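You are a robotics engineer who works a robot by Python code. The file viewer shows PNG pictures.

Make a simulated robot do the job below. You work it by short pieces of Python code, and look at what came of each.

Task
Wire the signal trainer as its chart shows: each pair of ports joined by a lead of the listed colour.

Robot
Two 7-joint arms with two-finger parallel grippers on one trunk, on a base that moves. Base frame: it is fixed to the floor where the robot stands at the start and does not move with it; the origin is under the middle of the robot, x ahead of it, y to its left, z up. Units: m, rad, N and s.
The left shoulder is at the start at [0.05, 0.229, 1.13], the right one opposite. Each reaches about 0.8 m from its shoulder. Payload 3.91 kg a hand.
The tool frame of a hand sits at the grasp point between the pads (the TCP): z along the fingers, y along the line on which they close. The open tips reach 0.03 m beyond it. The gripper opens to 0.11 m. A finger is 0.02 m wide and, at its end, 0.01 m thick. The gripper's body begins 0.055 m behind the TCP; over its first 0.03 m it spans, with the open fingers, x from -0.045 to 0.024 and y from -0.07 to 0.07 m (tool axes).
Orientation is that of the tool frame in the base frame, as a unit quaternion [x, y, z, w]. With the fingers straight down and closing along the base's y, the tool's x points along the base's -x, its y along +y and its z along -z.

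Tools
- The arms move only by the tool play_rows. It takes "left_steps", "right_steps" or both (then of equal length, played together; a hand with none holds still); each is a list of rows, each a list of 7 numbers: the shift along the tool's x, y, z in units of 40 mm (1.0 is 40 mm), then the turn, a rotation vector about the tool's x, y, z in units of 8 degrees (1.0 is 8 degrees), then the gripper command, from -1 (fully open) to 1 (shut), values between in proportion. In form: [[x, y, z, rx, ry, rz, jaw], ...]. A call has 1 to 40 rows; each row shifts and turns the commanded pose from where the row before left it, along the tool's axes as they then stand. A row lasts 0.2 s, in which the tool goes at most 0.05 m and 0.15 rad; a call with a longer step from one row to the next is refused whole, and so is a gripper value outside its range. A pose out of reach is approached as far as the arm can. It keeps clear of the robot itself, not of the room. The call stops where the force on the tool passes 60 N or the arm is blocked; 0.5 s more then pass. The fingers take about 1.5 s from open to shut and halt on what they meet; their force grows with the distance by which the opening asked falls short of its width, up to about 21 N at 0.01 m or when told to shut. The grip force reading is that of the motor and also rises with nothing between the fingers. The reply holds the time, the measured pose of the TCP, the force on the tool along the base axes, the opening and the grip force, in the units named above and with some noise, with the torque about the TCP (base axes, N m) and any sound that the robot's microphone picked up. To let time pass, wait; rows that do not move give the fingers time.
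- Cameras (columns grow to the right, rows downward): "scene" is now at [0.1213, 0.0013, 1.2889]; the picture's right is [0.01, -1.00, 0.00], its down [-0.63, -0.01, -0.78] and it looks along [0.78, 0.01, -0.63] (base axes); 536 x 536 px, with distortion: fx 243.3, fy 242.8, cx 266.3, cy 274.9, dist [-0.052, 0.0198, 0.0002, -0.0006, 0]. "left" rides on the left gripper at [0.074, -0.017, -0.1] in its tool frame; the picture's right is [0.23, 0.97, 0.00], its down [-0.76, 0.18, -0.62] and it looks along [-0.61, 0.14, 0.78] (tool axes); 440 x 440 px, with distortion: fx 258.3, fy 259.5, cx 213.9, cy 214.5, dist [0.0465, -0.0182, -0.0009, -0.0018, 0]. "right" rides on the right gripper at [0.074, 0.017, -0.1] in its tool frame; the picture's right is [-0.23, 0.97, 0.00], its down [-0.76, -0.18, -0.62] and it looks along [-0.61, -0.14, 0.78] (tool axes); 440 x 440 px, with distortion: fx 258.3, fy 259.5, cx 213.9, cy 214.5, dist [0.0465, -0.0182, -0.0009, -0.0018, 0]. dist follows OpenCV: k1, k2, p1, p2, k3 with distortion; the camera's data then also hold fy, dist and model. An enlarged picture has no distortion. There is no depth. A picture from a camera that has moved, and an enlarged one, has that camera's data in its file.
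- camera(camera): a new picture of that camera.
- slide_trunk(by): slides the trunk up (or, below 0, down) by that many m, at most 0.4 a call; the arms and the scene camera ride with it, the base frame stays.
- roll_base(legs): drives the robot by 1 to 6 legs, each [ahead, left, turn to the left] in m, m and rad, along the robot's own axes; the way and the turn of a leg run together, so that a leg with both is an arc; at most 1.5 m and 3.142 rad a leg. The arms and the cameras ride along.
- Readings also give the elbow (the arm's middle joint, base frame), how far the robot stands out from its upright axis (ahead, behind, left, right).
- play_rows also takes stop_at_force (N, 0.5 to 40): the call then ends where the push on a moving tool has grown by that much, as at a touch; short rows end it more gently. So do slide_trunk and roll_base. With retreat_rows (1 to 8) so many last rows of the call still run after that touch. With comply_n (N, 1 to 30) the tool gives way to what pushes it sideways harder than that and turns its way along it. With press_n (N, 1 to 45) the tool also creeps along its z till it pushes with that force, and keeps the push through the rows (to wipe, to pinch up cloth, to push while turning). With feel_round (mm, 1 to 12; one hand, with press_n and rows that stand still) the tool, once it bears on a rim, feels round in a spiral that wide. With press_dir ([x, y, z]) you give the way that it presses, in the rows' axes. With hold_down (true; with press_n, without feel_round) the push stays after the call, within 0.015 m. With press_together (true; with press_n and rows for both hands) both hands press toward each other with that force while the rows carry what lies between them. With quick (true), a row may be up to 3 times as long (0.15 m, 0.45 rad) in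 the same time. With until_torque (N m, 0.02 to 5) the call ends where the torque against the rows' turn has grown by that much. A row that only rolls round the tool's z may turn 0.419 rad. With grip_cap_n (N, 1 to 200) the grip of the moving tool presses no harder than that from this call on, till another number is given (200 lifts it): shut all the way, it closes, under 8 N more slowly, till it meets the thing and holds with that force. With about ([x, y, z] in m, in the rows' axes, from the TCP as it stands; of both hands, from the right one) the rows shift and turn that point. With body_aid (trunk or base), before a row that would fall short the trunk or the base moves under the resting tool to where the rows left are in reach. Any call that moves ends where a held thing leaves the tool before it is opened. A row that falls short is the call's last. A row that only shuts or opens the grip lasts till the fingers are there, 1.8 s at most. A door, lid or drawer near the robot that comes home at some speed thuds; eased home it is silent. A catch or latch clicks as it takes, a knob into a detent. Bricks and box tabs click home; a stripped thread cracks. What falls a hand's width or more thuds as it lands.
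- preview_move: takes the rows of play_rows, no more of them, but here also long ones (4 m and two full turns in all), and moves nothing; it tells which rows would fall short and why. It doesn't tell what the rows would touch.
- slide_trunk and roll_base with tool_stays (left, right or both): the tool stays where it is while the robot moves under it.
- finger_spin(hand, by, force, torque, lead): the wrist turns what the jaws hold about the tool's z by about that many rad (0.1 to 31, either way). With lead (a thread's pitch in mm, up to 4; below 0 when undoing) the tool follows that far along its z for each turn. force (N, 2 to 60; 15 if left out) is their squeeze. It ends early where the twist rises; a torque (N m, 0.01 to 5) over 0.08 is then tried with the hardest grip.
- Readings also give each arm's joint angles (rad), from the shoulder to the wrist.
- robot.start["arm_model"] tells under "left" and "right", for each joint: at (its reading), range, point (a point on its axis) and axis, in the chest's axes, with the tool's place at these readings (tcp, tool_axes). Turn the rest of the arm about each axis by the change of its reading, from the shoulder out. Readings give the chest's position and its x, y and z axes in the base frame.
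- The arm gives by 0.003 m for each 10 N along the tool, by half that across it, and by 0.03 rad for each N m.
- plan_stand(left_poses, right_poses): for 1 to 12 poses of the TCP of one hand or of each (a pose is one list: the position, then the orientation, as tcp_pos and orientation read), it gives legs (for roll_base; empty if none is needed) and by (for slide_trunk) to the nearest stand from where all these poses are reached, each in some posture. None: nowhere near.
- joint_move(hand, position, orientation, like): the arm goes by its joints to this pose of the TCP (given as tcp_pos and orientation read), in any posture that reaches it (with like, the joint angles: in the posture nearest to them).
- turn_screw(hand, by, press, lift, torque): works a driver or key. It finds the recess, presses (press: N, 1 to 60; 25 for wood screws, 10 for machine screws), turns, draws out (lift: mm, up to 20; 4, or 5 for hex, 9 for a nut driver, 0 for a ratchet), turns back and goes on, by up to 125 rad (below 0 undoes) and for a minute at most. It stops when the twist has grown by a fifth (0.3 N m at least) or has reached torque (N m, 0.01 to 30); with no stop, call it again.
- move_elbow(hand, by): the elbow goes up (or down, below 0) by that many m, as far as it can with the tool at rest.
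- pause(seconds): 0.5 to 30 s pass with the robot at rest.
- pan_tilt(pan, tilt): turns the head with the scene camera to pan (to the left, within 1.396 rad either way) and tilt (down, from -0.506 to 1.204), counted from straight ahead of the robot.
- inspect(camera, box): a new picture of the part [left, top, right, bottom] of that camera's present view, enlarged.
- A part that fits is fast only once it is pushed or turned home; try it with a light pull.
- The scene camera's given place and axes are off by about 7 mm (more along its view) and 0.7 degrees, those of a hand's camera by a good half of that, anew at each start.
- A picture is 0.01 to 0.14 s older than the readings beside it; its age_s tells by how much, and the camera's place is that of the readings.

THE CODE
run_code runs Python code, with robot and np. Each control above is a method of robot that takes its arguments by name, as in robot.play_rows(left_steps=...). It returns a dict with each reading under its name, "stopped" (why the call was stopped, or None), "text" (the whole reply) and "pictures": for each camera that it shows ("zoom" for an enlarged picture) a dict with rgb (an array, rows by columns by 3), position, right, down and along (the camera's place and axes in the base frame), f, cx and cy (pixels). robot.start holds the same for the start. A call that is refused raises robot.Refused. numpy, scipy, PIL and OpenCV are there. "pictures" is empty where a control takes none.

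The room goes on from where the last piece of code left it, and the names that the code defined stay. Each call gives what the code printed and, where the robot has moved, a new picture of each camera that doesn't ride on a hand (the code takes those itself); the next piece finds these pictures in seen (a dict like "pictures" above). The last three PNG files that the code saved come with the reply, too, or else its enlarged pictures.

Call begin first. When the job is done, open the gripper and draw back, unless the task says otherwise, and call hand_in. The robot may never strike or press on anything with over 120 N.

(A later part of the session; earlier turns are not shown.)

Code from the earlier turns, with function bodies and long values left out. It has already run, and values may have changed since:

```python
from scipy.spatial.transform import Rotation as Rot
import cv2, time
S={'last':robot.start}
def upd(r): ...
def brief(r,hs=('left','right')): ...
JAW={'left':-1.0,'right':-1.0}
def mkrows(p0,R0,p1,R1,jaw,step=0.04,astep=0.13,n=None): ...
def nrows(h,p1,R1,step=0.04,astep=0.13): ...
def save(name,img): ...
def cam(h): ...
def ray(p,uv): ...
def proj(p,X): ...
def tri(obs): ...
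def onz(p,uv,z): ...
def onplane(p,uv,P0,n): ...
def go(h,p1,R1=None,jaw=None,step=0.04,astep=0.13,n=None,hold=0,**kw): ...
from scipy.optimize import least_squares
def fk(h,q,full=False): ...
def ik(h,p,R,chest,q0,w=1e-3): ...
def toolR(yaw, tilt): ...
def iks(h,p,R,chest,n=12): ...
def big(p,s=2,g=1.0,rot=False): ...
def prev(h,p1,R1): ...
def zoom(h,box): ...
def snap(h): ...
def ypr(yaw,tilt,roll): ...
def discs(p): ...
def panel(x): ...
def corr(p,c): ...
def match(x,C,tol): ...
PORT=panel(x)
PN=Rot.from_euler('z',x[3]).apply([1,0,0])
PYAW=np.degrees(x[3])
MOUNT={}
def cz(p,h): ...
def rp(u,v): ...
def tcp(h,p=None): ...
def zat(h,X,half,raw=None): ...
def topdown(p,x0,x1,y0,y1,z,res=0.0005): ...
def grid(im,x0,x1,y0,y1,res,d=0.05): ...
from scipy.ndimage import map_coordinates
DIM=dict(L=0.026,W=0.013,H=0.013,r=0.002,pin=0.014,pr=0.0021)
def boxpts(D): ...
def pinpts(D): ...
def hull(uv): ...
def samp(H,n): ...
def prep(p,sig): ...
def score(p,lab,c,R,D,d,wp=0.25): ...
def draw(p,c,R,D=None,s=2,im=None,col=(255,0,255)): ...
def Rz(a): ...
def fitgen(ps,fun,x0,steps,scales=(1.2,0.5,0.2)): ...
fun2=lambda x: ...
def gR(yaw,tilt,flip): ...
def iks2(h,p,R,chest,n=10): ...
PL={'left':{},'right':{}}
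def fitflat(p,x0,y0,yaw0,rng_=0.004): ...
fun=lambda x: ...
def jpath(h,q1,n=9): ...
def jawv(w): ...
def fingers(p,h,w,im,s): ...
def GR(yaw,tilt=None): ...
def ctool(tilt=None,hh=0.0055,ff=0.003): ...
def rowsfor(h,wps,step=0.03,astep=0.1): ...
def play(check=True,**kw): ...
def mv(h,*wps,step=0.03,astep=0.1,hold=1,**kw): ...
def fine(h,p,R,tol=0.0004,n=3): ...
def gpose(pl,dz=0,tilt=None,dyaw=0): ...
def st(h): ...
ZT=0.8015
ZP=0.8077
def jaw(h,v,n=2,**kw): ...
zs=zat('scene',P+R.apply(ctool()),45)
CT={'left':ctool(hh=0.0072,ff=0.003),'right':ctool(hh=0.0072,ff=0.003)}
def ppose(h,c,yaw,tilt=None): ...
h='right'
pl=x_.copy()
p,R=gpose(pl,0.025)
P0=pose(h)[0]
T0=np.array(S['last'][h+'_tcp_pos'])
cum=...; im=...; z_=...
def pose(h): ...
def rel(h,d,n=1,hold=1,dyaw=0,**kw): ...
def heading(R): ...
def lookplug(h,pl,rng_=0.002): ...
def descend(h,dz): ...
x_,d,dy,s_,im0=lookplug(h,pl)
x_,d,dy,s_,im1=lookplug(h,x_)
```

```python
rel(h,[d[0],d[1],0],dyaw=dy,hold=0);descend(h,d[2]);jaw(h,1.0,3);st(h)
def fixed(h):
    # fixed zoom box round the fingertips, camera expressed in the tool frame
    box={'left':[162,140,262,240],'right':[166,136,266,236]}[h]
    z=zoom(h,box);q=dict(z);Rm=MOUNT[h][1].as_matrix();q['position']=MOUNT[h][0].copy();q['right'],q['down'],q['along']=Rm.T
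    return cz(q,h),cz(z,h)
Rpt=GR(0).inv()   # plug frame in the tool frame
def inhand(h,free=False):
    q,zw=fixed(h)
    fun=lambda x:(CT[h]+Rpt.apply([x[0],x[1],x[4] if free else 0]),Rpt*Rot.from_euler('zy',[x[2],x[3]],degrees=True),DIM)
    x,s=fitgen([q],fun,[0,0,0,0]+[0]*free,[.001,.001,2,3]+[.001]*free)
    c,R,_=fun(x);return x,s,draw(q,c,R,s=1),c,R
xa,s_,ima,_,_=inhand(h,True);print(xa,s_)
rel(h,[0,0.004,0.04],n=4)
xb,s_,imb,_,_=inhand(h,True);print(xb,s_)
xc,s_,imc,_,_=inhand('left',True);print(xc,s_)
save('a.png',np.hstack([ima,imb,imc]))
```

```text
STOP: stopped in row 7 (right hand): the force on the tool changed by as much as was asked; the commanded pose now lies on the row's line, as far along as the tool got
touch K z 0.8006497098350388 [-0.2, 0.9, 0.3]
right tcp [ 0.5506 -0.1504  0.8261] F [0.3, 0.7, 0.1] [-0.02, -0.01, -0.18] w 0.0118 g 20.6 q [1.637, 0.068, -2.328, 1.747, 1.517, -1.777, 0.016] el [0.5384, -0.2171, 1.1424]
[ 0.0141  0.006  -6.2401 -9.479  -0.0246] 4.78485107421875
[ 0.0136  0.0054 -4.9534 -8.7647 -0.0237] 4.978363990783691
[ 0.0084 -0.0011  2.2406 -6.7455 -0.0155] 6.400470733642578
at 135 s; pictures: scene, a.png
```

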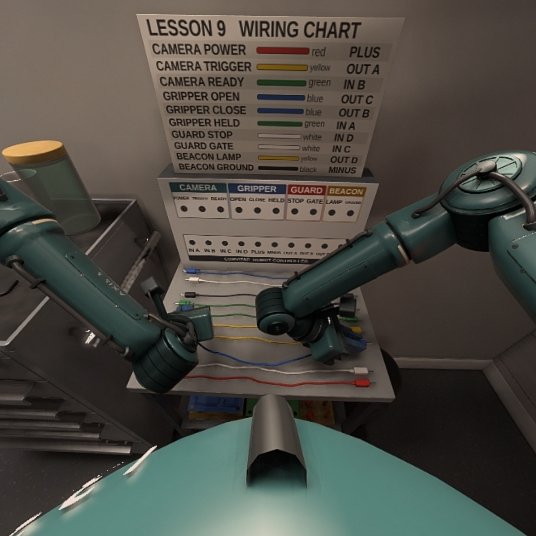

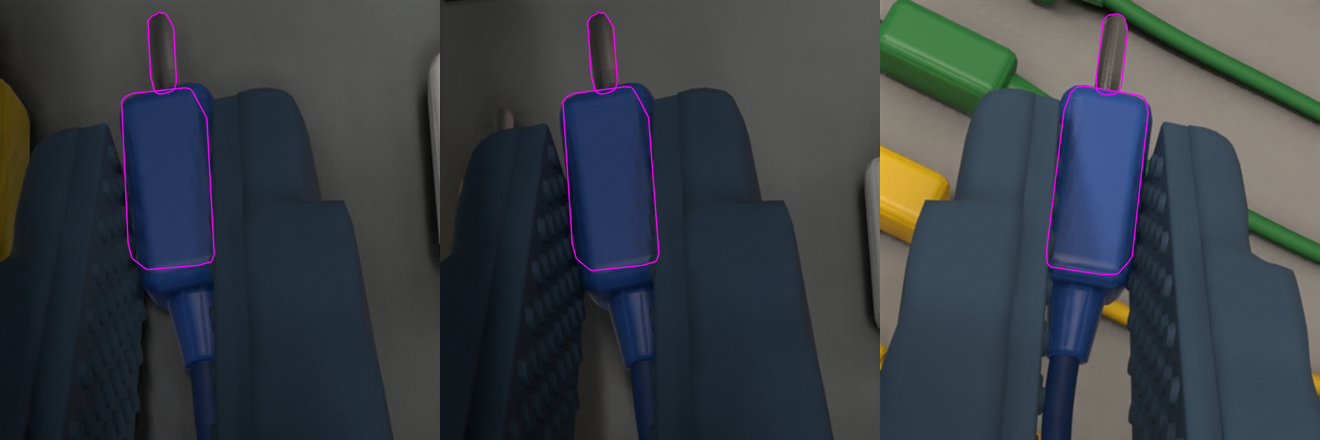

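```python
def inhand(h):
    q,zw=fixed(h)
    fun=lambda x:(CT[h]+Rpt.apply([x[0],x[1],0]),Rpt,DIM)
    x,s=fitgen([q],fun,[0,0],[.001,.001],scales=(0.8,0.3))
    c,R,_=fun(x);return x,s,draw(q,c,R,s=1),c
def mv2(wl,wr,step=0.03,astep=0.1,**kw):
    cur={h:pose(h) for h in('left','right')};rows={'left':[],'right':[]}
    for a,b in zip(wl,wr):
        tg={'left':a or cur['left'],'right':b or cur['right']}
        n=max(len(mkrows(*cur[h],*tg[h],0,step,astep)) for h in tg)
        for h in tg: rows[h]+=mkrows(*cur[h],*tg[h],JAW[h],n=n)
        cur=tg
    return play(left_steps=rows['left']+[[0]*6+[JAW['left']]],right_steps=rows['right']+[[0]*6+[JAW['right']]],**kw)
def port(n): return PORT[int(n[1])+(10 if n[0]=='T' else 0)]
def front(h,n,gap,dy=0,dz=0):  # gap: pin tip to panel
    return ppose(h,port(n)-PN*(0.027+gap)+np.array([-PN[1],PN[0],0])*dy+[0,0,dz],PYAW)
for h in('left','right'):
    x_,s_,im,c=inhand(h);print(h,x_,s_)
mv2([ppose('left',(0.63,0.18,0.89),10),ppose('left',(0.68,0.16,0.92),0),front('left','T4',0.04,0.085,-0.04)],
    [ppose('right',(0.57,-0.14,0.88),-50),ppose('right',(0.66,-0.11,0.90),-5),front('right','B7',0.02)])
st('left');st('right')
save('a.png',np.hstack([big(cam('left'),1.5),big(cam('right'),1.5)]))
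```

```text
left [-0.     0.001] 6.852913856506348
right [0.0001 0.0005] 5.4315972328186035
left tcp [0.7269 0.1301 0.978 ] F [-0.2, 0.7, -0.6] [0.18, -0.16, -0.15] w 0.012 g 20.5 q [1.922, 0.541, -2.129, 1.998, 0.634, -1.119, -1.314] el [0.4929, 0.3967, 1.2175]
right tcp [ 0.7415 -0.087   0.9178] F [-0.2, -0.5, 0.2] [-0.02, -0.01, -0.18] w 0.0118 g 21.1 q [1.806, 0.445, -2.208, 1.883, 0.52, -1.119, -1.169] el [0.511, -0.3277, 1.1894]
at 140 s; pictures: scene, a.png
```

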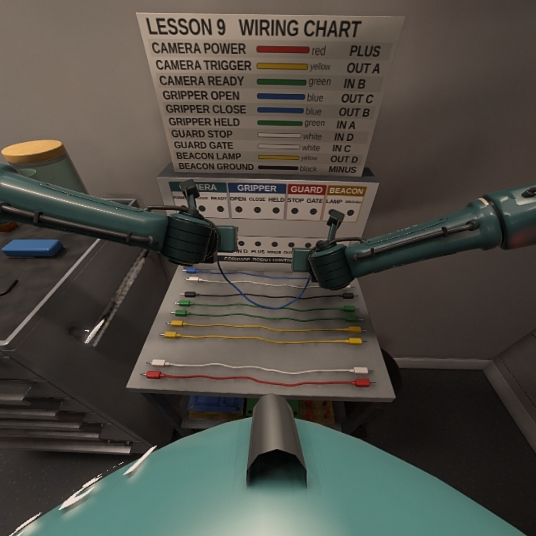

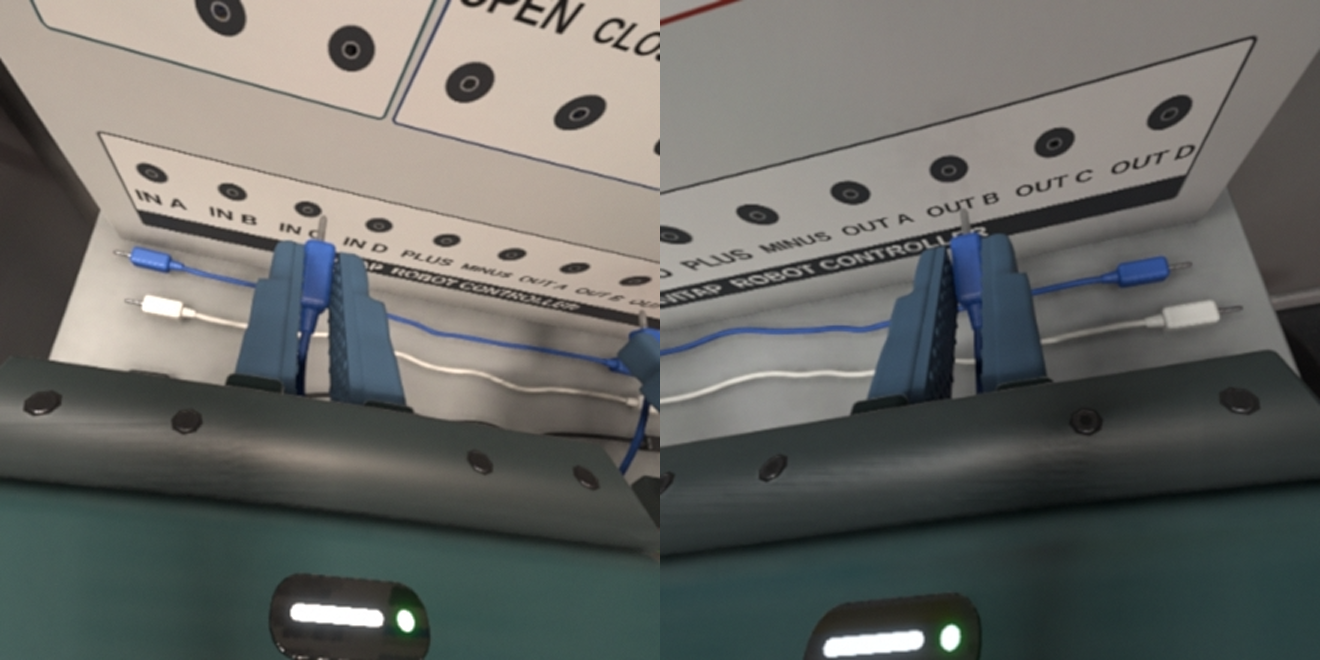

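```python
PU=np.array([-PN[1],PN[0],0]);UP=np.array([0,0,1.0]);RD=0.0085
USED=set()
def locate(h,n,freeR=False,half=110):
    raw=cam(h);P,R=tcp(h,raw);z=zat(h,port(n),half,raw)
    g=cv2.GaussianBlur(cv2.cvtColor(z['rgb'],cv2.COLOR_RGB2GRAY).astype(np.float32),(0,0),0.7)
    th=np.linspace(0,2*np.pi,48,endpoint=False);E=np.outer(np.cos(th),PU)+np.outer(np.sin(th),UP)
    ids=[i for i in range(20) if i//10==(n[0]=='T')]
    t=np.zeros(4)
    for it,w in enumerate((7,3,2)):
        obs=[]
        for i in ids:
            X=PORT[i]+t[:3]+E*(RD+t[3]);uv=proj(z,X)
            if (X@z['along']-z['position']@z['along']).min()<0.02: continue
            T=np.roll(uv,-1,0)-np.roll(uv,1,0);N=np.stack([T[:,1],-T[:,0]],1);N/=np.linalg.norm(N,axis=1,keepdims=True)
            N*=np.sign(((uv-uv.mean(0))*N).sum(1))[:,None]
            s=np.arange(-w-2.5,w+2.51,0.25)
            for k in range(48):
                if not(10<uv[k,0]<430 and 10<uv[k,1]<430): continue
                pr=map_coordinates(g,(uv[k]+s[:,None]*N[k]).T[::-1],order=1);dp=pr[4:]-pr[:-4];j=dp[8:-8].argmax()+8
                lo,hi=pr[j+2-9],pr[j+2+9]
                if hi<1.8*lo or dp[j]<0.2*(hi-lo): continue
                ww=np.clip(dp[j-5:j+6]-0.4*dp[j],0,None);sj=(s[j+2-5:j+2+6]*ww).sum()/ww.sum()
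                obs.append((i,k,*(uv[k]+sj*N[k]),*N[k]))
        O=np.array(obs);I=O[:,0].astype(int);K=O[:,1].astype(int)
        def f(t): return np.r_[((proj(z,PORT[I]+t[:3]+E[K]*(RD+t[3]))-O[:,2:4])*O[:,4:6]).sum(1)/0.3,t[:3]/0.001,t[3]/(0.001 if freeR else 1e-4)]
        s_=least_squares(f,t,loss='cauchy',x_scale=0.001);t=s_.x
    inl=np.abs(s_.fun[:len(O)])<2
    sd=np.sqrt(np.diag(np.linalg.inv(s_.jac.T@s_.jac)))[:3]
    info='shift %s sd %s inl %d/%d ports %s'%(np.round(t*1000,2),np.round(sd*1000,2),inl.sum(),len(O),np.bincount(I[inl]%10,minlength=10))
    return R.inv().apply(port(n)+t[:3]-P),R,info,z,t
HOLD={}
def aim(h,n):
    x_,s_,im,c=inhand(h);HOLD[h]=c
    pt,R,info,z,t=locate(h,n)
    tip=c+Rpt.apply([0.027,0,0]);e=R.apply(pt-tip)
    e3=np.array([e@PN,e@PU,e[2]]);print(h,n,'inhand',np.round(x_*1000,1),'port-tip (gap,left,up) mm',np.round(e3*1000,2),'rot',np.round(np.degrees((R*GR(PYAW).inv()).as_rotvec()),1),info)
    return e3,im,z
print(locate('right','B7',True)[2]);print(locate('left','T2',True)[2])
e3,im,z=aim('right','B7')
save('a.png',np.hstack([im,z['rgb']]))
```

```text
shift [-0.34  4.22 -1.61 -0.42] sd [0.04 0.02 0.05] inl 144/144 ports [ 0  0  0  0  0  0 48 48 48  0]
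shift [-0.13 -0.41 -1.18 -0.42] sd [0.06 0.02 0.05] inl 120/124 ports [ 0 27 48 45  0  0  0  0  0  0]
right B7 inhand [0.1 0.5] port-tip (gap,left,up) mm [19.83  3.44 -0.47] rot [ 0.  -0.  -0.3] shift [-0.34  4.21 -1.61 -0.42] sd [0.04 0.02 0.05] inl 144/144 ports [ 0  0  0  0  0  0 48 48 48  0]
at 140 s; pictures: a.png
```

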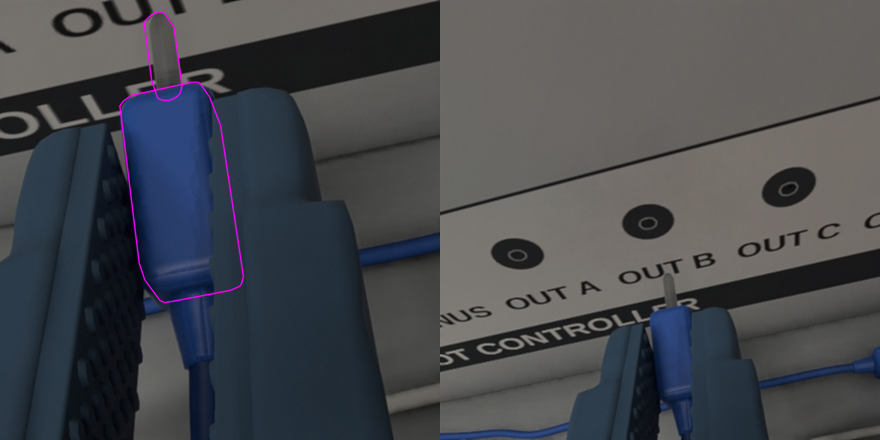

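```python
RD=0.00808
def relp(h,f=0,l=0,u=0,**kw): return rel(h,PN*f+PU*l+UP*u,**kw)
relp('right',e3[0]-0.004,e3[1],e3[2],n=2)
e3,im,z=aim('right','B7')
zz=zat('right',port('B7')-PN*0.012,37)
zl=zat('left',port('B7')-PN*0.02,37)
save('a.png',np.hstack([big(zz,1.4,0.6),big(zl,1.4,0.8)]))
```

```text
right B7 inhand [-0.1  0.5] port-tip (gap,left,up) mm [ 4.77 -1.52  0.25] rot [ 0.   0.  -0.3] shift [-1.76  3.62 -0.48 -0.  ] sd [0.04 0.02 0.06] inl 143/143 ports [ 0  0  0  0  0  0 48 47 48  0]
at 141 s; pictures: scene, a.png
```

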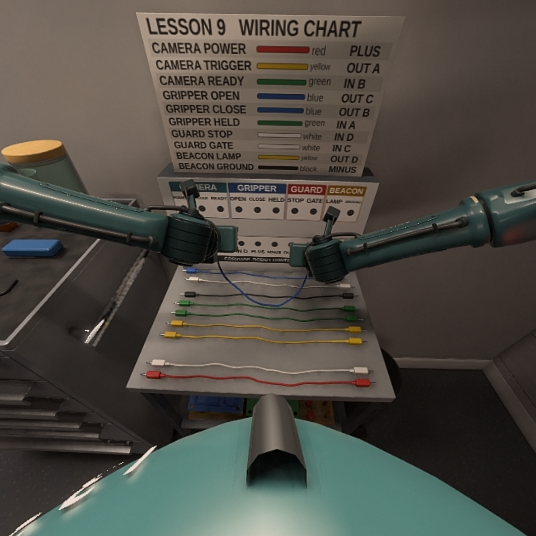

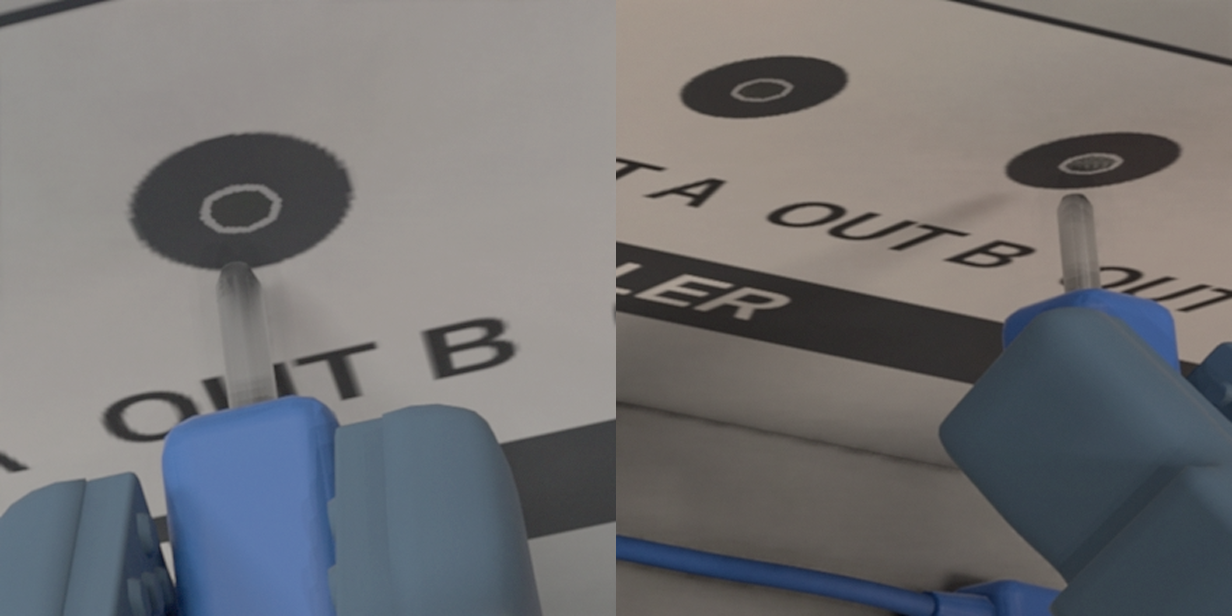

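```python
def anchor(p,uv,X):
    d=ray(p,uv)[0];v=X-p['position'];q=dict(p);q['position']=p['position']+(v-(v@d)*d);return q
def u14(u,v,o=0): return ((u-o+.5)/1.4-.5,(v+.5)/1.4-.5)
A_=anchor(zz,u14(241,208),port('B7'));B_=anchor(zl,u14(1091,163,616),port('B7'))
def loc(X,n): e=X-port(n);return np.round(np.array([e@PN,e@PU,e[2]])*1000,2)
X,res=tri([(A_,u14(236,272)),(B_,u14(1074,202,616))]);print(loc(X,'B7'),res)
X,res=tri([(A_,u14(251,398)),(B_,u14(1082,290,616))]);print(loc(X,'B7'),res)
# plane intersection: pin centre lines
def planeof(p,a,b): 
    n=np.cross(ray(p,a)[0],ray(p,b)[0]);return n/np.linalg.norm(n),p['position']
n1,p1=planeof(A_,u14(238,290),u14(251,398));n2,p2=planeof(B_,u14(1075,215,616),u14(1082,290,616))
d=np.cross(n1,n2);d/=np.linalg.norm(d);d*=np.sign(d@PN);print('dir',d@PN,d@PU,d[2])
X=np.linalg.solve(np.array([n1,n2,PN]),[n1@p1,n2@p2,PN@port('B7')-0.005]);print(loc(X,'B7'))
```

```text
[-4.5   1.23 -1.38] [array([0.4, 2.2]), array([ 0.6, -1.3])]
[-15.37   1.43  -1.21] [array([1.1, 5.5]), array([ 1.4, -3.2])]
dir 0.9997724934810933 -0.020538525211150835 -0.005755889223079264
[-5.    1.29 -1.49]
at 141 s; pictures: none, as the robot has not moved
```

```python
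CT={'left':ctool(hh=0.006,ff=0.0035),'right':ctool(hh=0.006,ff=0.0035)}
relp('right',0.001,-0.0012,0.0013)
e3,im,z=aim('right','B7')
def depth(h,n):
    P,R=pose(h);c=P+R.apply(HOLD[h]);e=c+PN*0.027-port(n);return np.round(np.array([e@PN,e@PU,e[2]])*1000,1)
print(depth('right','B7'))
zz0=zat('right',port('B7')-PN*0.012,37)
r=relp('right',0.012,n=8,hold=2,stop_at_force=6);print(depth('right','B7'));st('right')
zz=zat('right',port('B7')-PN*0.012,37)
zl=zat('left',port('B7')-PN*0.02,37)
save('a.png',np.hstack([big(zz0,1,0.6),big(zz,1,0.6),big(zl,1,0.8)]))
```

```text
right B7 inhand [0.2 0.8] port-tip (gap,left,up) mm [ 2.79 -0.79  0.01] rot [ 0.  -0.  -0.3] shift [-0.9   3.58 -1.37 -0.01] sd [0.04 0.01 0.05] inl 141/141 ports [ 0  0  0  0  0  0 48 45 48  0]
[-3.5  3.1 -0.7]
[ 6.6  2.8 -0.4]
right tcp [ 0.7678 -0.0845  0.9195] F [-4.8, 0.4, -2.3] [-4.35, 0.38, -2.12] w 0.0118 g 20.4 q [1.794, 0.415, -2.196, 1.77, 0.559, -1.047, -1.223] el [0.5142, -0.3175, 1.188]
at 143 s; pictures: scene, a.png
```

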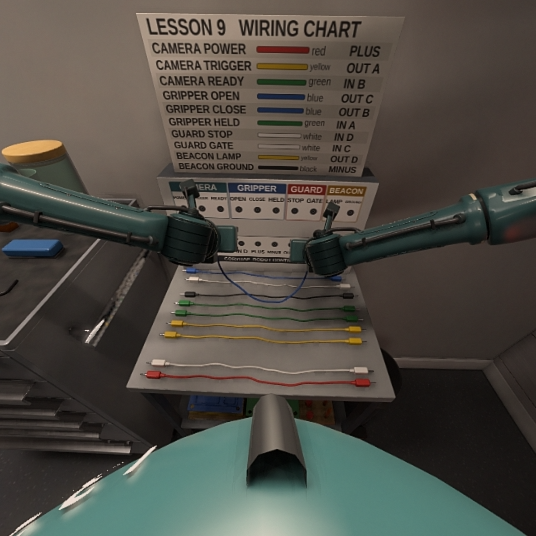

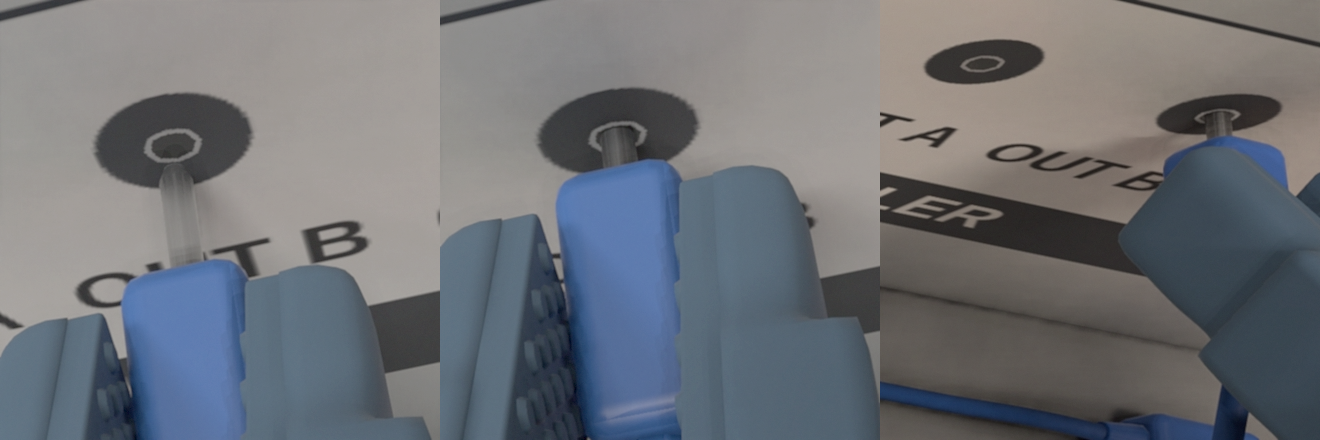

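```python
h='right'
for i in range(8):
    r=relp(h,0.002,n=2,hold=3,stop_at_force=12)
    F=np.array(r[h+'_mean force']);print(i,depth(h,'B7'),F,r[h+'_moment'],[l for l in r['text'].split('\n') if 'sound' in l or 'click' in l or 'heard' in l])
    if F[0]<-13 or r['stopped']: break
print(r['text'][-400:])
zz=zat('right',port('B7')-PN*0.012,37)
zl=zat('left',port('B7')-PN*0.02,37)
x_,s_,im,c=inhand(h);print(x_)
save('a.png',np.hstack([big(zz,1,0.6),big(zl,1,0.8)]))
```

```text
0 [ 7.   2.6 -0.1] [-6.18  0.53 -1.61] [-0.01, 0.16, 0.03] []
1 [ 8.6  3.3 -1.3] [-8.28 -0.14 -1.51] [-0.01, 0.25, 0.02] []
2 [11.3  2.5 -1. ] [-8.08 -0.52 -1.18] [-0.02, 0.18, -0.05] []
3 [12.3  2.5 -1. ] [-8.65 -0.31 -0.95] [-0.02, 0.17, -0.05] ['heard: snap']
4 [12.4  2.9 -1. ] [-12.31   0.27  -0.84] [-0.01, 0.18, -0.04] []
5 [12.4  2.9 -1. ] [-14.86  -0.48  -0.31] [0.0, 0.23, -0.04] []
 -1.244]
right_elbow: [0.516, -0.3194, 1.1848]
right joints allow a turn about the tool's z of: [5.934, -2.094]
trunk travel left (down, up): [-0.354, 0.149]
robot x, y, heading: [0.1801, 0.0222, 0.001]
stands out: [0.625, 0.295, 0.443, 0.407]
chest position: [0.1792, 0.0213, 1.1328]
chest axes: [[1.0, 0.0, 0.0015], [0.0, 1.0, 0.0], [-0.0015, 0.0, 1.0]]
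head pan, tilt: [0.0, 0.782]
stops so far: 1
[0.0002 0.0008]
at 150 s; pictures: scene, a.png
```

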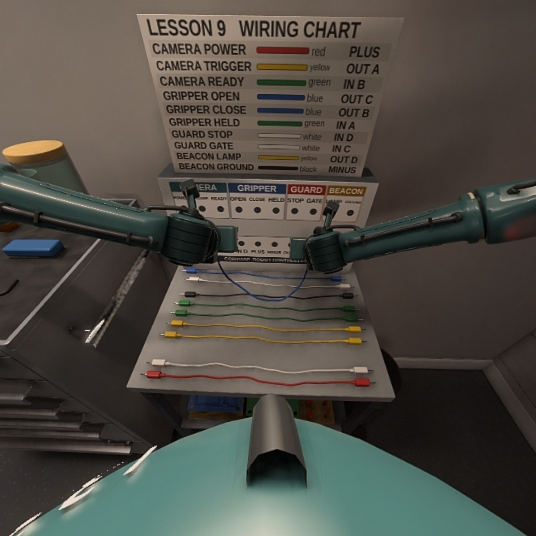

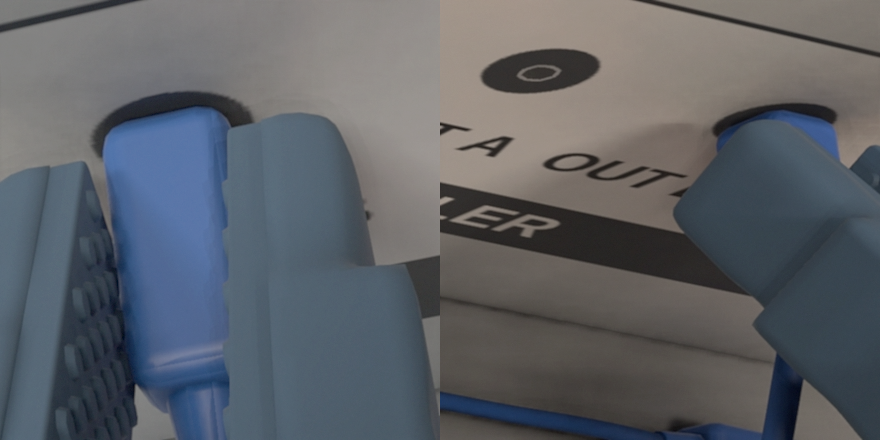

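```python
for i in range(8):
    r=relp(h,-0.002,n=1,hold=3)
    F=np.array(r[h+'_mean force']);print(i,depth(h,'B7'),F,[l for l in r['text'].split('\n') if 'heard' in l])
    if F[0]>1.5: break
r=relp(h,F[0]/1.5*0.001,n=1,hold=3);print(r[h+'_mean force'])
jaw(h,jawv(0.022),2);st(h)
zz=zat('right',port('B7')-PN*0.012,37)
relp(h,-0.02,0,0.03,n=3);relp(h,-0.05,0,0.03,n=3)
mv(h,ppose(h,(0.68,-0.2,1.0),0))
zl=zat('left',port('B7')-PN*0.02,37)
save('a.png',np.hstack([big(zz,1,0.6),big(zl,1,0.8),cam('right')['rgb']]))
```

```text
0 [12.5  2.9 -1. ] [-12.78  -0.25  -0.71] []
1 [12.1  2.9 -0.9] [-8.43  0.58 -1.13] []
2 [12.4  2.9 -1.4] [-4.75 -0.18 -1.85] []
3 [12.3  2.4 -1.3] [-0.55  0.35 -2.72] []
4 [11.6  2.8 -0.7] [ 3.53  1.21 -3.75] []
[-0.23, 0.32, -2.46]
right tcp [ 0.775  -0.0849  0.9196] F [-0.2, -0.2, -0.5] [-0.17, 0.06, -0.82] w 0.022 g 0.1 q [1.791, 0.412, -2.192, 1.749, 0.559, -1.035, -1.234] el [0.5166, -0.3175, 1.1834]
at 160 s; pictures: scene, a.png
```

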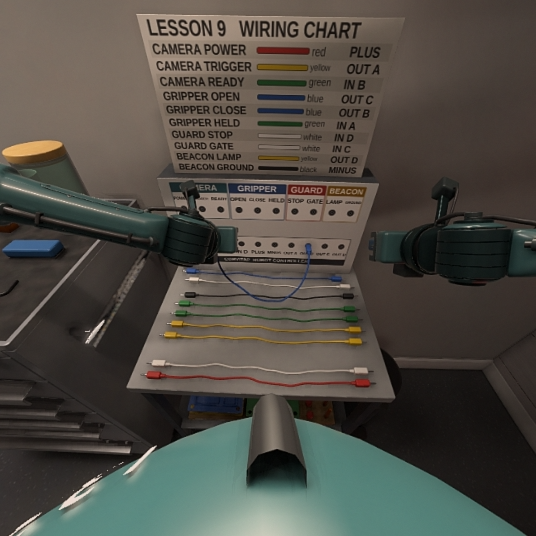

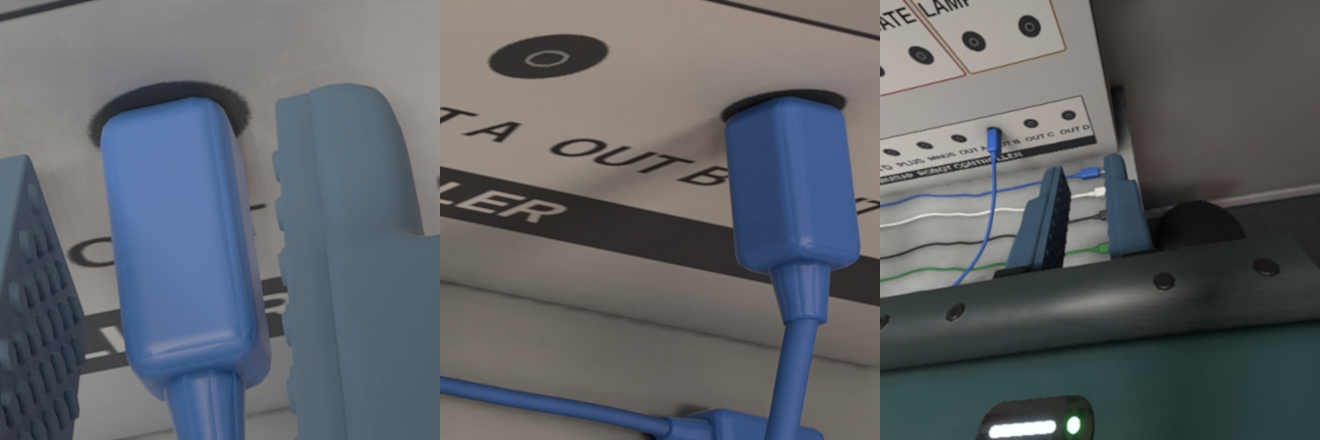

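```python
h='left';n='T4'
mv(h,front(h,n,0.03),front(h,n,0.012))
e3,im,z=aim(h,n);relp(h,e3[0]-0.005,e3[1],e3[2],n=2)
e3,im,z=aim(h,n)
zz=zat(h,port(n)-PN*0.012,37)
mv('right',ppose('right',(0.74,-0.14,0.96),15))
zl=zat('right',port(n)-PN*0.02,37)
save('a.png',np.hstack([im,big(zz,1,0.7),big(zl,1,0.7)]))
```

```text
left T4 inhand [0.1 0.8] port-tip (gap,left,up) mm [12.73  0.22 -0.75] rot [-0.1 -0.1 -0.3] shift [ 0.01  0.02  0.92 -0.06] sd [0.06 0.03 0.09] inl 144/144 ports [ 0  0  0 48 48 48  0  0  0  0]
left T4 inhand [0.1 0.8] port-tip (gap,left,up) mm [ 4.22 -0.26  0.33] rot [-0.1  0.  -0.2] shift [-0.43  0.87 -0.75 -0.06] sd [0.05 0.02 0.08] inl 141/144 ports [ 0  0  0 47 46 48  0  0  0  0]
at 164 s; pictures: scene, a.png
```

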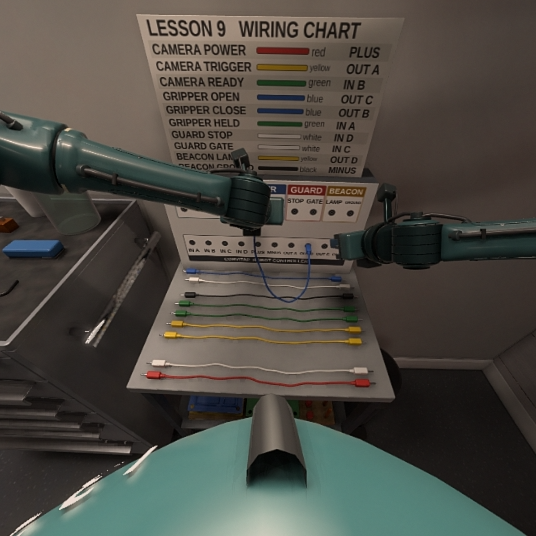

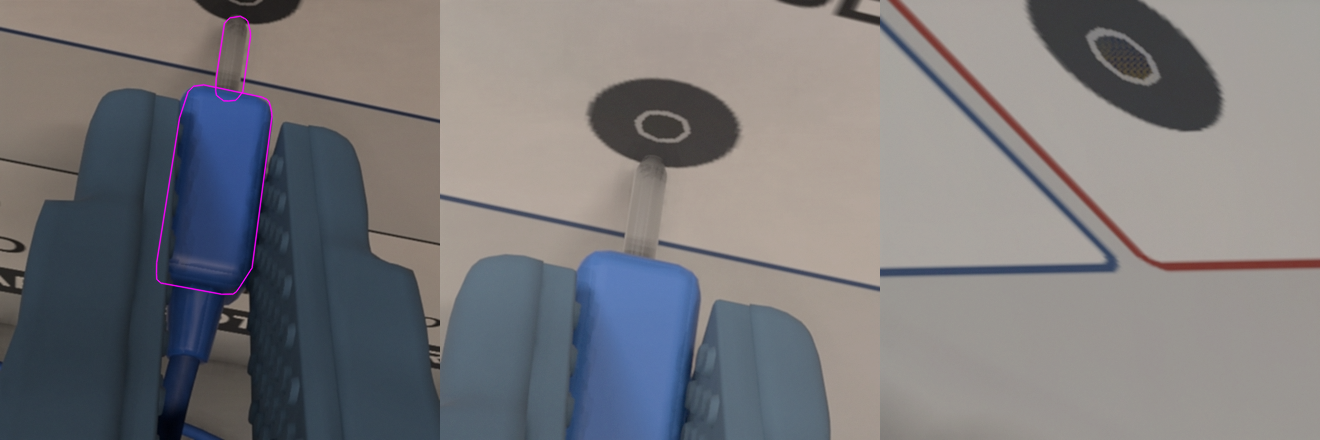

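```python
def heard(r): return ' '.join(l for l in r['text'].split('\n') if 'heard' in l)
def push(h,n,gap):
    P0=pose(h)[0];dep=lambda:round(((pose(h)[0]-P0)@PN-gap)*1000,1);snap_=False;log=[]
    r=relp(h,gap+0.007,n=7,hold=3,stop_at_force=7);F=np.array(r.get(h+'_mean force',r[h+'_wrist_force']));log.append((dep(),F.round(1).tolist(),heard(r)))
    if r['stopped'] or dep()<2.5: print('MISS?',log);return False
    for i in range(10):
        r=relp(h,0.004 if i<2 else 0.002,n=2,hold=3,stop_at_force=14)
        F=np.array(r.get(h+'_mean force',r[h+'_wrist_force']));log.append((dep(),F.round(1).tolist(),heard(r)));snap_|='snap' in heard(r)
        if r['stopped'] or F[0]<-(11.5 if snap_ else 17): break
    print(log);S['F']=F
    return snap_
def release(h,n,w=0.022):
    F=S['F'];log=[]
    r=relp(h,max(F[0]/2.0*0.001,-0.008),n=2,hold=3);F=np.array(r[h+'_mean force'])
    for i in range(6):
        if F[0]>1.5: break
        r=relp(h,-0.001,hold=3);F=np.array(r[h+'_mean force']);log.append(F[0])
    r=relp(h,F[0]/2.0*0.001,hold=3);F=np.array(r[h+'_mean force'])
    try:
        pt,R,info,z,t=locate(h,n);print('pull',log,'rest F',F,'port rel. to nominal plug face',np.round((Rpt.inv().apply(pt-CT[h])-[0.013,0,0])*1000,2),info)
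    except Exception as e: print('pull',log,F,'locate failed',e)
    USED.add(n)
    jaw(h,jawv(w),2)
    return zat(h,port(n)-PN*0.012,37)
USED.add('B7')
relp(h,0,-0.0005,0.0003)
ok=push(h,n,e3[0]);print(ok)
if ok:
    zz=release(h,n);relp(h,-0.02,0,0.03,n=3);relp(h,-0.04,0,0.03,n=3);mv(h,ppose(h,(0.68,0.2,1.04),0))
else: zz=zat(h,port(n)-PN*0.012,37)
save('a.png',np.hstack([big(zz,1,0.7),cam('left')['rgb'],cam('right')['rgb']]))
```

```text
[(np.float64(4.2), [-3.7, 0.5, -2.4], ''), (np.float64(7.4), [-5.2, 1.1, -2.5], ''), (np.float64(9.2), [-10.6, 1.7, -2.3], ''), (np.float64(13.5), [-7.8, 2.0, -2.1], 'heard: snap'), (np.float64(14.0), [-9.2, 2.0, -2.4], ''), (np.float64(13.7), [-13.0, 2.7, -3.4], '')]
True
pull [np.float64(-0.92), np.float64(2.41)] rest F [ 1.17 -0.21 -4.08] port rel. to nominal plug face [-0.    1.04  0.43] shift [-0.63  0.01 -0.8  -0.05] sd [0.04 0.03 0.09] inl 123/123 ports [ 0  0  0 48 27 48  0  0  0  0]
at 182 s; pictures: scene, a.png
```

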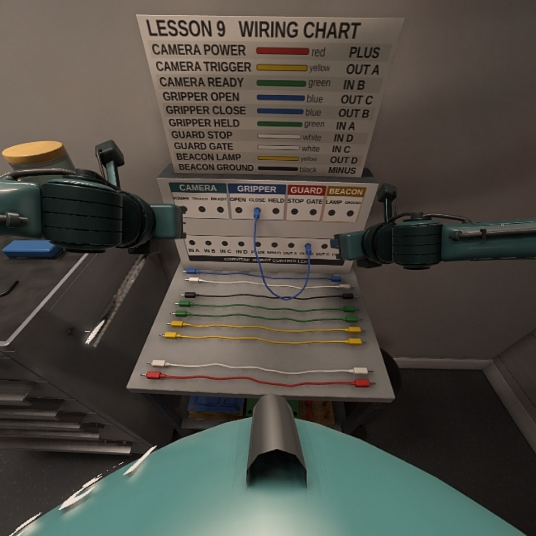

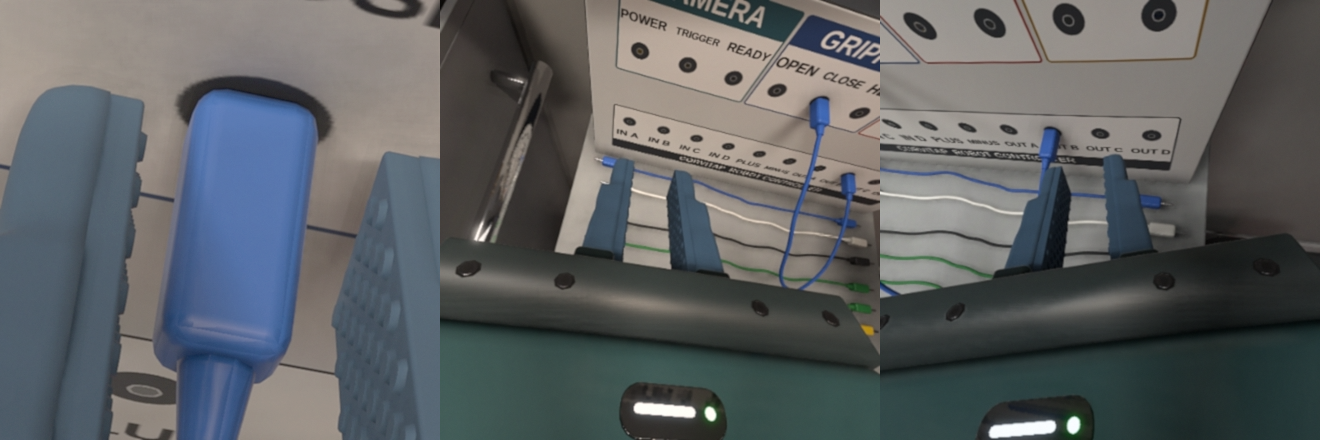

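```python
mv('right',ppose('right',(0.66,-0.22,1.02),0))
mv('left',ppose('left',(0.62,0.22,1.04),0))
zs=zat('scene',[0.74,-0.02,0.92],70);pl_=cz(cam('left'),'left');pr_=cz(cam('right'),'right')
zl=zat('left',[0.72,-0.02,0.92],90);zr=zat('right',[0.72,-0.02,0.92],90)
save('a.png',np.hstack([zs['rgb'][:440],zl['rgb'],big(zr,1,0.7)]))
```

```text
Traceback (most recent call last):
  File "code42", line 3, in <module>
    mv('left',ppose('left',(0.62,0.22,1.04),0))
    ~~^^^^^^^^^^^^^^^^^^^^^^^^^^^^^^^^^^^^^^^^^
  File "code26", line 25, in mv
    return play(**{h+'_steps':rowsfor(h,wps,step,astep)+[[0]*6+[JAW[h]]]*hold},**kw)
  File "code26", line 20, in play
    if 'every row is in reach' not in t: raise RuntimeError(t)
                                         ^^^^^^^^^^^^^^^^^^^^^
RuntimeError: left hand would fall short: row 3 (row 3: joint 4 at its end (1 is at the shoulder); short by 0.011 m and 0.0 rad; the last pose is in reach with the trunk moved by -0.05 m; with body_aid the robot looks for a place from which the rows are in reach)
at 183 s; pictures: scene
```

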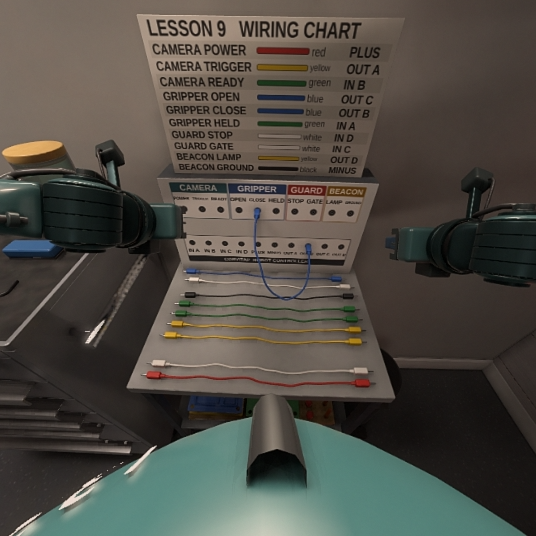

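```python
mv('left',ppose('left',(0.68,0.2,1.04),-20,40))
zs=zat('scene',[0.74,-0.02,0.92],70)
zl=zat('left',[0.72,-0.02,0.92],110)
save('a.png',np.hstack([zs['rgb'],cv2.copyMakeBorder(zl['rgb'],0,96,0,0,0)]))
def curve(p,pts,n=200):
    pts=np.array(pts,float);d=np.r_[0,np.cumsum(np.linalg.norm(np.diff(pts,axis=0),axis=1))];t=np.linspace(0,d[-1],n)
    return np.stack([np.interp(t,d,pts[:,0]),np.interp(t,d,pts[:,1])],1)
```

```text
at 185 s; pictures: scene, a.png
```

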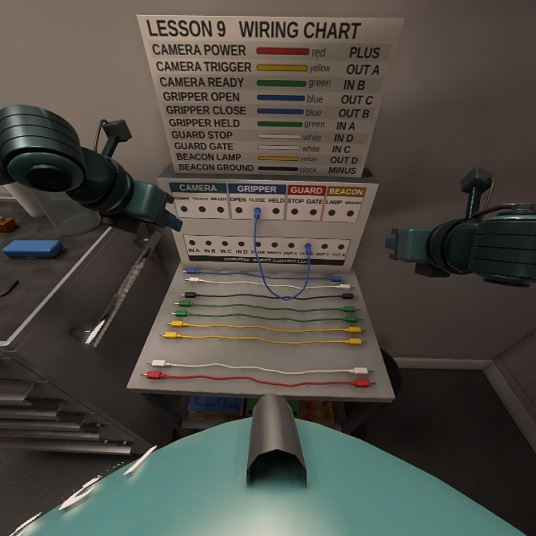

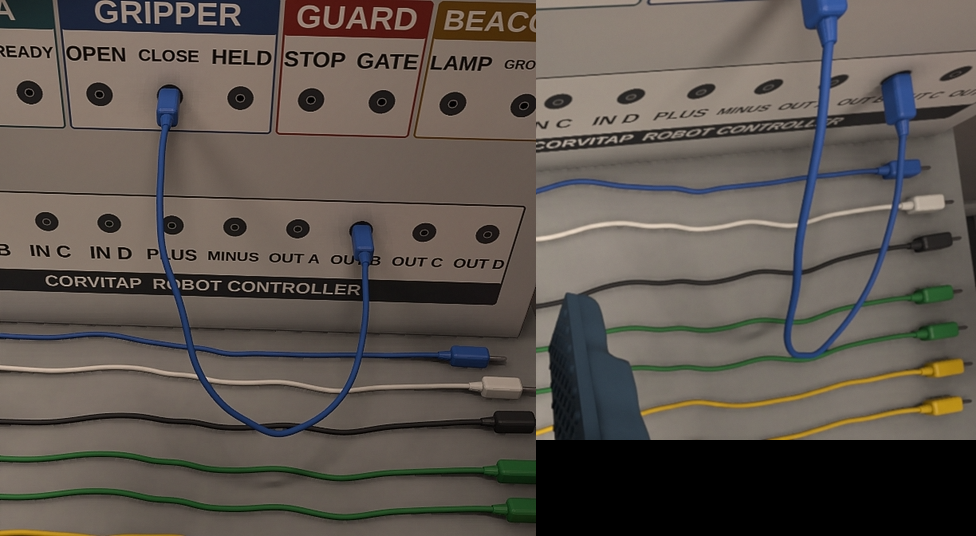

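```python
a=curve(zs,[(166,125),(161,170),(160,225),(168,275),(184,320),(196,370),(215,402),(245,425),(277,435),(310,426),(342,398),(357,365),(366,315),(365,265)],26)
b=curve(zl,[(u-536,v) for u,v in[(829,42),(825,100),(816,160),(803,225),(797,280),(789,325),(790,345),(803,356),(825,349),(850,315),(875,272),(893,220),(901,170),(903,135)]],300)
for i,u in enumerate(a):
    j0=int(i/25*299);best=min(((np.abs(tri([(zs,u),(zl,b[j])])[1]).sum(),j) for j in range(max(0,j0-35),min(300,j0+35),2)))
    X=tri([(zs,u),(zl,b[best[1]])])[0];print(i,round(best[0],1),np.round([(port('B7')-X)@PN,X[1],X[2]-ZT],3))
```

```text
0 6.9 [0.037 0.044 0.198]
1 1.5 [0.05  0.045 0.192]
2 0.9 [0.067 0.046 0.187]
3 1.3 [0.079 0.046 0.18 ]
4 0.0 [0.092 0.046 0.173]
5 4.8 [0.1   0.044 0.164]
6 7.2 [0.11  0.041 0.155]
7 5.9 [0.119 0.038 0.147]
8 0.4 [0.129 0.034 0.138]
9 0.4 [0.136 0.03  0.128]
10 2.1 [0.144 0.027 0.119]
11 0.4 [0.155 0.024 0.111]
12 1.2 [0.159 0.017 0.1  ]
13 3.2 [0.16  0.008 0.087]
14 0.0 [ 0.165 -0.003  0.081]
15 0.4 [ 0.149 -0.017  0.055]
16 2.2 [ 0.165 -0.029  0.073]
17 2.2 [ 0.156 -0.043  0.068]
18 2.0 [ 0.146 -0.054  0.069]
19 2.2 [ 0.132 -0.066  0.068]
20 0.9 [ 0.12  -0.072  0.074]
21 2.0 [ 0.104 -0.078  0.078]
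22 1.3 [ 0.091 -0.081  0.085]
23 0.6 [ 0.073 -0.085  0.088]
24 1.1 [ 0.058 -0.086  0.094]
25 2.7 [ 0.039 -0.087  0.098]
at 185 s; pictures: none, as the robot has not moved
```

```python
def pick(h,pl,off=0.0,w=0.021,first=True,rng_=0.004,yoff=0):
    # off: sideways offset of the gripper (m, to the left of the plug's heading)
    if abs(S['last'][h+'_width']-w)>0.0015: jaw(h,jawv(w),1)
    side=lambda x:np.array([-np.sin(np.radians(x[2])),np.cos(np.radians(x[2]))])
    cs={'left':-1,'right':1}[h]*-1   # camera side
    look=np.array(pl,float);look[:2]+=side(pl)*0.003*(1 if h=='right' else -1)*-1*-1
    mv(h,ppose(h,(pl[0],pl[1],ZP+0.022),pl[2]+yoff))
    x_,d,dy,s_,im0=lookplug(h,pl,rng_);o=side(x_)*off
    print(h,'seen',x_,'d',np.round(d*1000,1),'dyaw %.1f score %.1f'%(dy,s_))
    if np.linalg.norm(x_[:2]-pl[:2])>0.008 or abs(x_[2]-pl[2])>14: save('a.png',im0);raise RuntimeError('plug not where expected')
    rel(h,[d[0]+o[0],d[1]+o[1],d[2]+0.0145],dyaw=dy+yoff)
    x2,d,dy,s_,im1=lookplug(h,x_,0.002);print(h,'seen',x2,'d',np.round(d*1000,1),'dyaw %.1f score %.1f'%(dy,s_))
    S['ims']=[im0,im1]
    if np.linalg.norm(d[:2]+o)>0.004: save('a.png',np.hstack(S['ims']));raise RuntimeError('fit jumped')
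    rel(h,[d[0]+o[0],d[1]+o[1],0],hold=0)
    r=rel(h,[0,0,d[2]-0.006],n=14,hold=0,stop_at_force=2.0)
    P,R=pose(h);kz=(P+R.apply([-0.01,0,0.03]))[2];print('K z %.4f'%kz,bool(r['stopped']))
    if kz>0.8028 or not r['stopped']:
        save('a.png',np.hstack(S['ims']+[fixed(h)[1]['rgb']]));raise RuntimeError('no clean table touch')
    r=jaw(h,1.0,3);print('width',r[h+'_width'],r[h+'_grip_force'])
    if not 0.0108<r[h+'_width']<0.0132: save('a.png',np.hstack(S['ims']+[fixed(h)[1]['rgb']]));raise RuntimeError('bad width')
    rel(h,np.array([0,-0.004*np.sign(pl[2]),0.03]),n=3)
    x_,s_,im,c=inhand(h);print('inhand',np.round(x_*1000,1),round(s_,1));S['ims'].append(im)
_play=play
def play(check=True,**kw):
    keys=[k for k in kw if k.endswith('_steps')];n=max(len(kw[k]) for k in keys)
    for k in keys: kw[k]=kw[k]+[[0]*6+[kw[k][-1][6]]]*(n-len(kw[k]))
    for i in range(0,n,40):
        a={k:kw[k][i:i+40] for k in keys}
        if check:
            t=robot.preview_move(**a)['text']
            if 'every row is in reach' not in t: raise RuntimeError(t)
        r=upd(robot.play_rows(**{**kw,**a}))
        if check and heard(r): print(heard(r))
        if r['stopped']:
            if check: raise RuntimeError('STOP: '+r['stopped'])
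            if 'as much as was asked' not in r['stopped']: print('STOP:',r['stopped'])
            break
    return r
h='left';pl=PL[h]['white1']
mv(h,ppose(h,(0.63,0.22,0.98),25),ppose(h,(0.55,0.24,0.91),70),ppose(h,(pl[0],pl[1],ZP+0.06),pl[2]));st(h)
pick(h,pl,off=-0.003)
save('a.png',np.hstack(S['ims']))
```

```text
left tcp [0.5259 0.2224 0.8857] F [0.0, 0.3, 0.4] [0.77, -0.11, -0.88] w 0.0222 g 0.2 q [1.801, 0.19, -2.293, 1.967, 1.62, -1.824, 0.082] el [0.5309, 0.2965, 1.1873]
left seen [ 0.5244  0.2418 89.2337] d [ -2.5   0.4 -21.5] dyaw 0.7 score 6.6
left seen [ 0.5247  0.2419 89.2584] d [ -2.7   0.6 -16. ] dyaw 0.3 score 6.7
K z 0.8121 True
Traceback (most recent call last):
  File "code45", line 43, in <module>
    pick(h,pl,off=-0.003)
    ~~~~^^^^^^^^^^^^^^^^^
  File "code45", line 20, in pick
    save('a.png',np.hstack(S['ims']+[fixed(h)[1]['rgb']]));raise RuntimeError('no clean table touch')
                                                           ^^^^^^^^^^^^^^^^^^^^^^^^^^^^^^^^^^^^^^^^^^
RuntimeError: no clean table touch
at 193 s; pictures: scene, a.png
```

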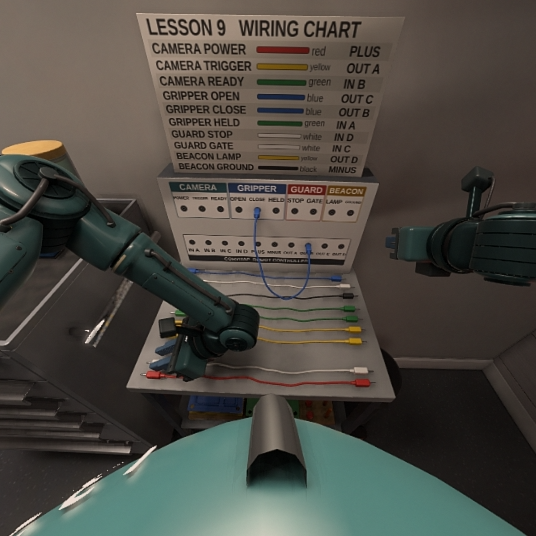

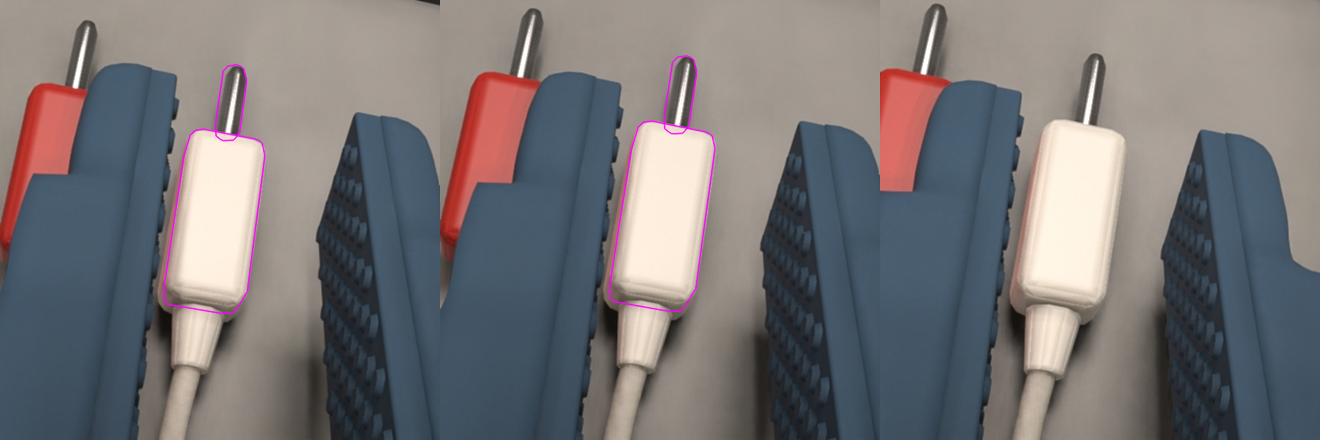

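```python
CT={'left':ctool(hh=0.0062,ff=0.0035)+Rpt.apply([0,0.0009,0]),'right':ctool(hh=0.0062,ff=0.0035)+Rpt.apply([0,0.0003,0])}
def finish_pick(h,pl,dz):
    r=rel(h,[0,0,dz],n=14,hold=0,stop_at_force=2.0)
    P,R=pose(h);kz=(P+R.apply([-0.01,0,0.03]))[2];print('K z %.4f'%kz,bool(r['stopped']))
    if kz>0.8028 or not r['stopped']:
        save('a.png',np.hstack(S['ims']+[fixed(h)[1]['rgb']]));raise RuntimeError('no clean table touch')
    r=jaw(h,1.0,3);print('width',r[h+'_width'],r[h+'_grip_force'])
    if not 0.0108<r[h+'_width']<0.0132: save('a.png',np.hstack(S['ims']+[fixed(h)[1]['rgb']]));raise RuntimeError('bad width')
    rel(h,np.array([0,-0.004*np.sign(pl[2]),0.03]),n=3)
    x_,s_,im,c=inhand(h);print('inhand',np.round(x_*1000,1),round(s_,1));S['ims'].append(im)
rel(h,[0,0,0.003])
x2,d,dy,s_,im1=lookplug(h,pl,0.002);print(x2,d)
rel(h,[d[0]+0.004,d[1],0]);x2,d,dy,s_,im1=lookplug(h,pl,0.002);print(x2,d);S['ims']=[im1]
finish_pick(h,pl,d[2]-0.006)
save('a.png',np.hstack(S['ims']))
```

```text
[ 0.5236  0.2429 89.3581] [-0.0017 -0.0003 -0.0138]
[ 0.5242  0.2415 89.8526] [-0.0038 -0.0003 -0.014 ]
K z 0.7998 True
width 0.0118 20.7
inhand [1.6 0. ] 7.5
at 199 s; pictures: scene, a.png
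```

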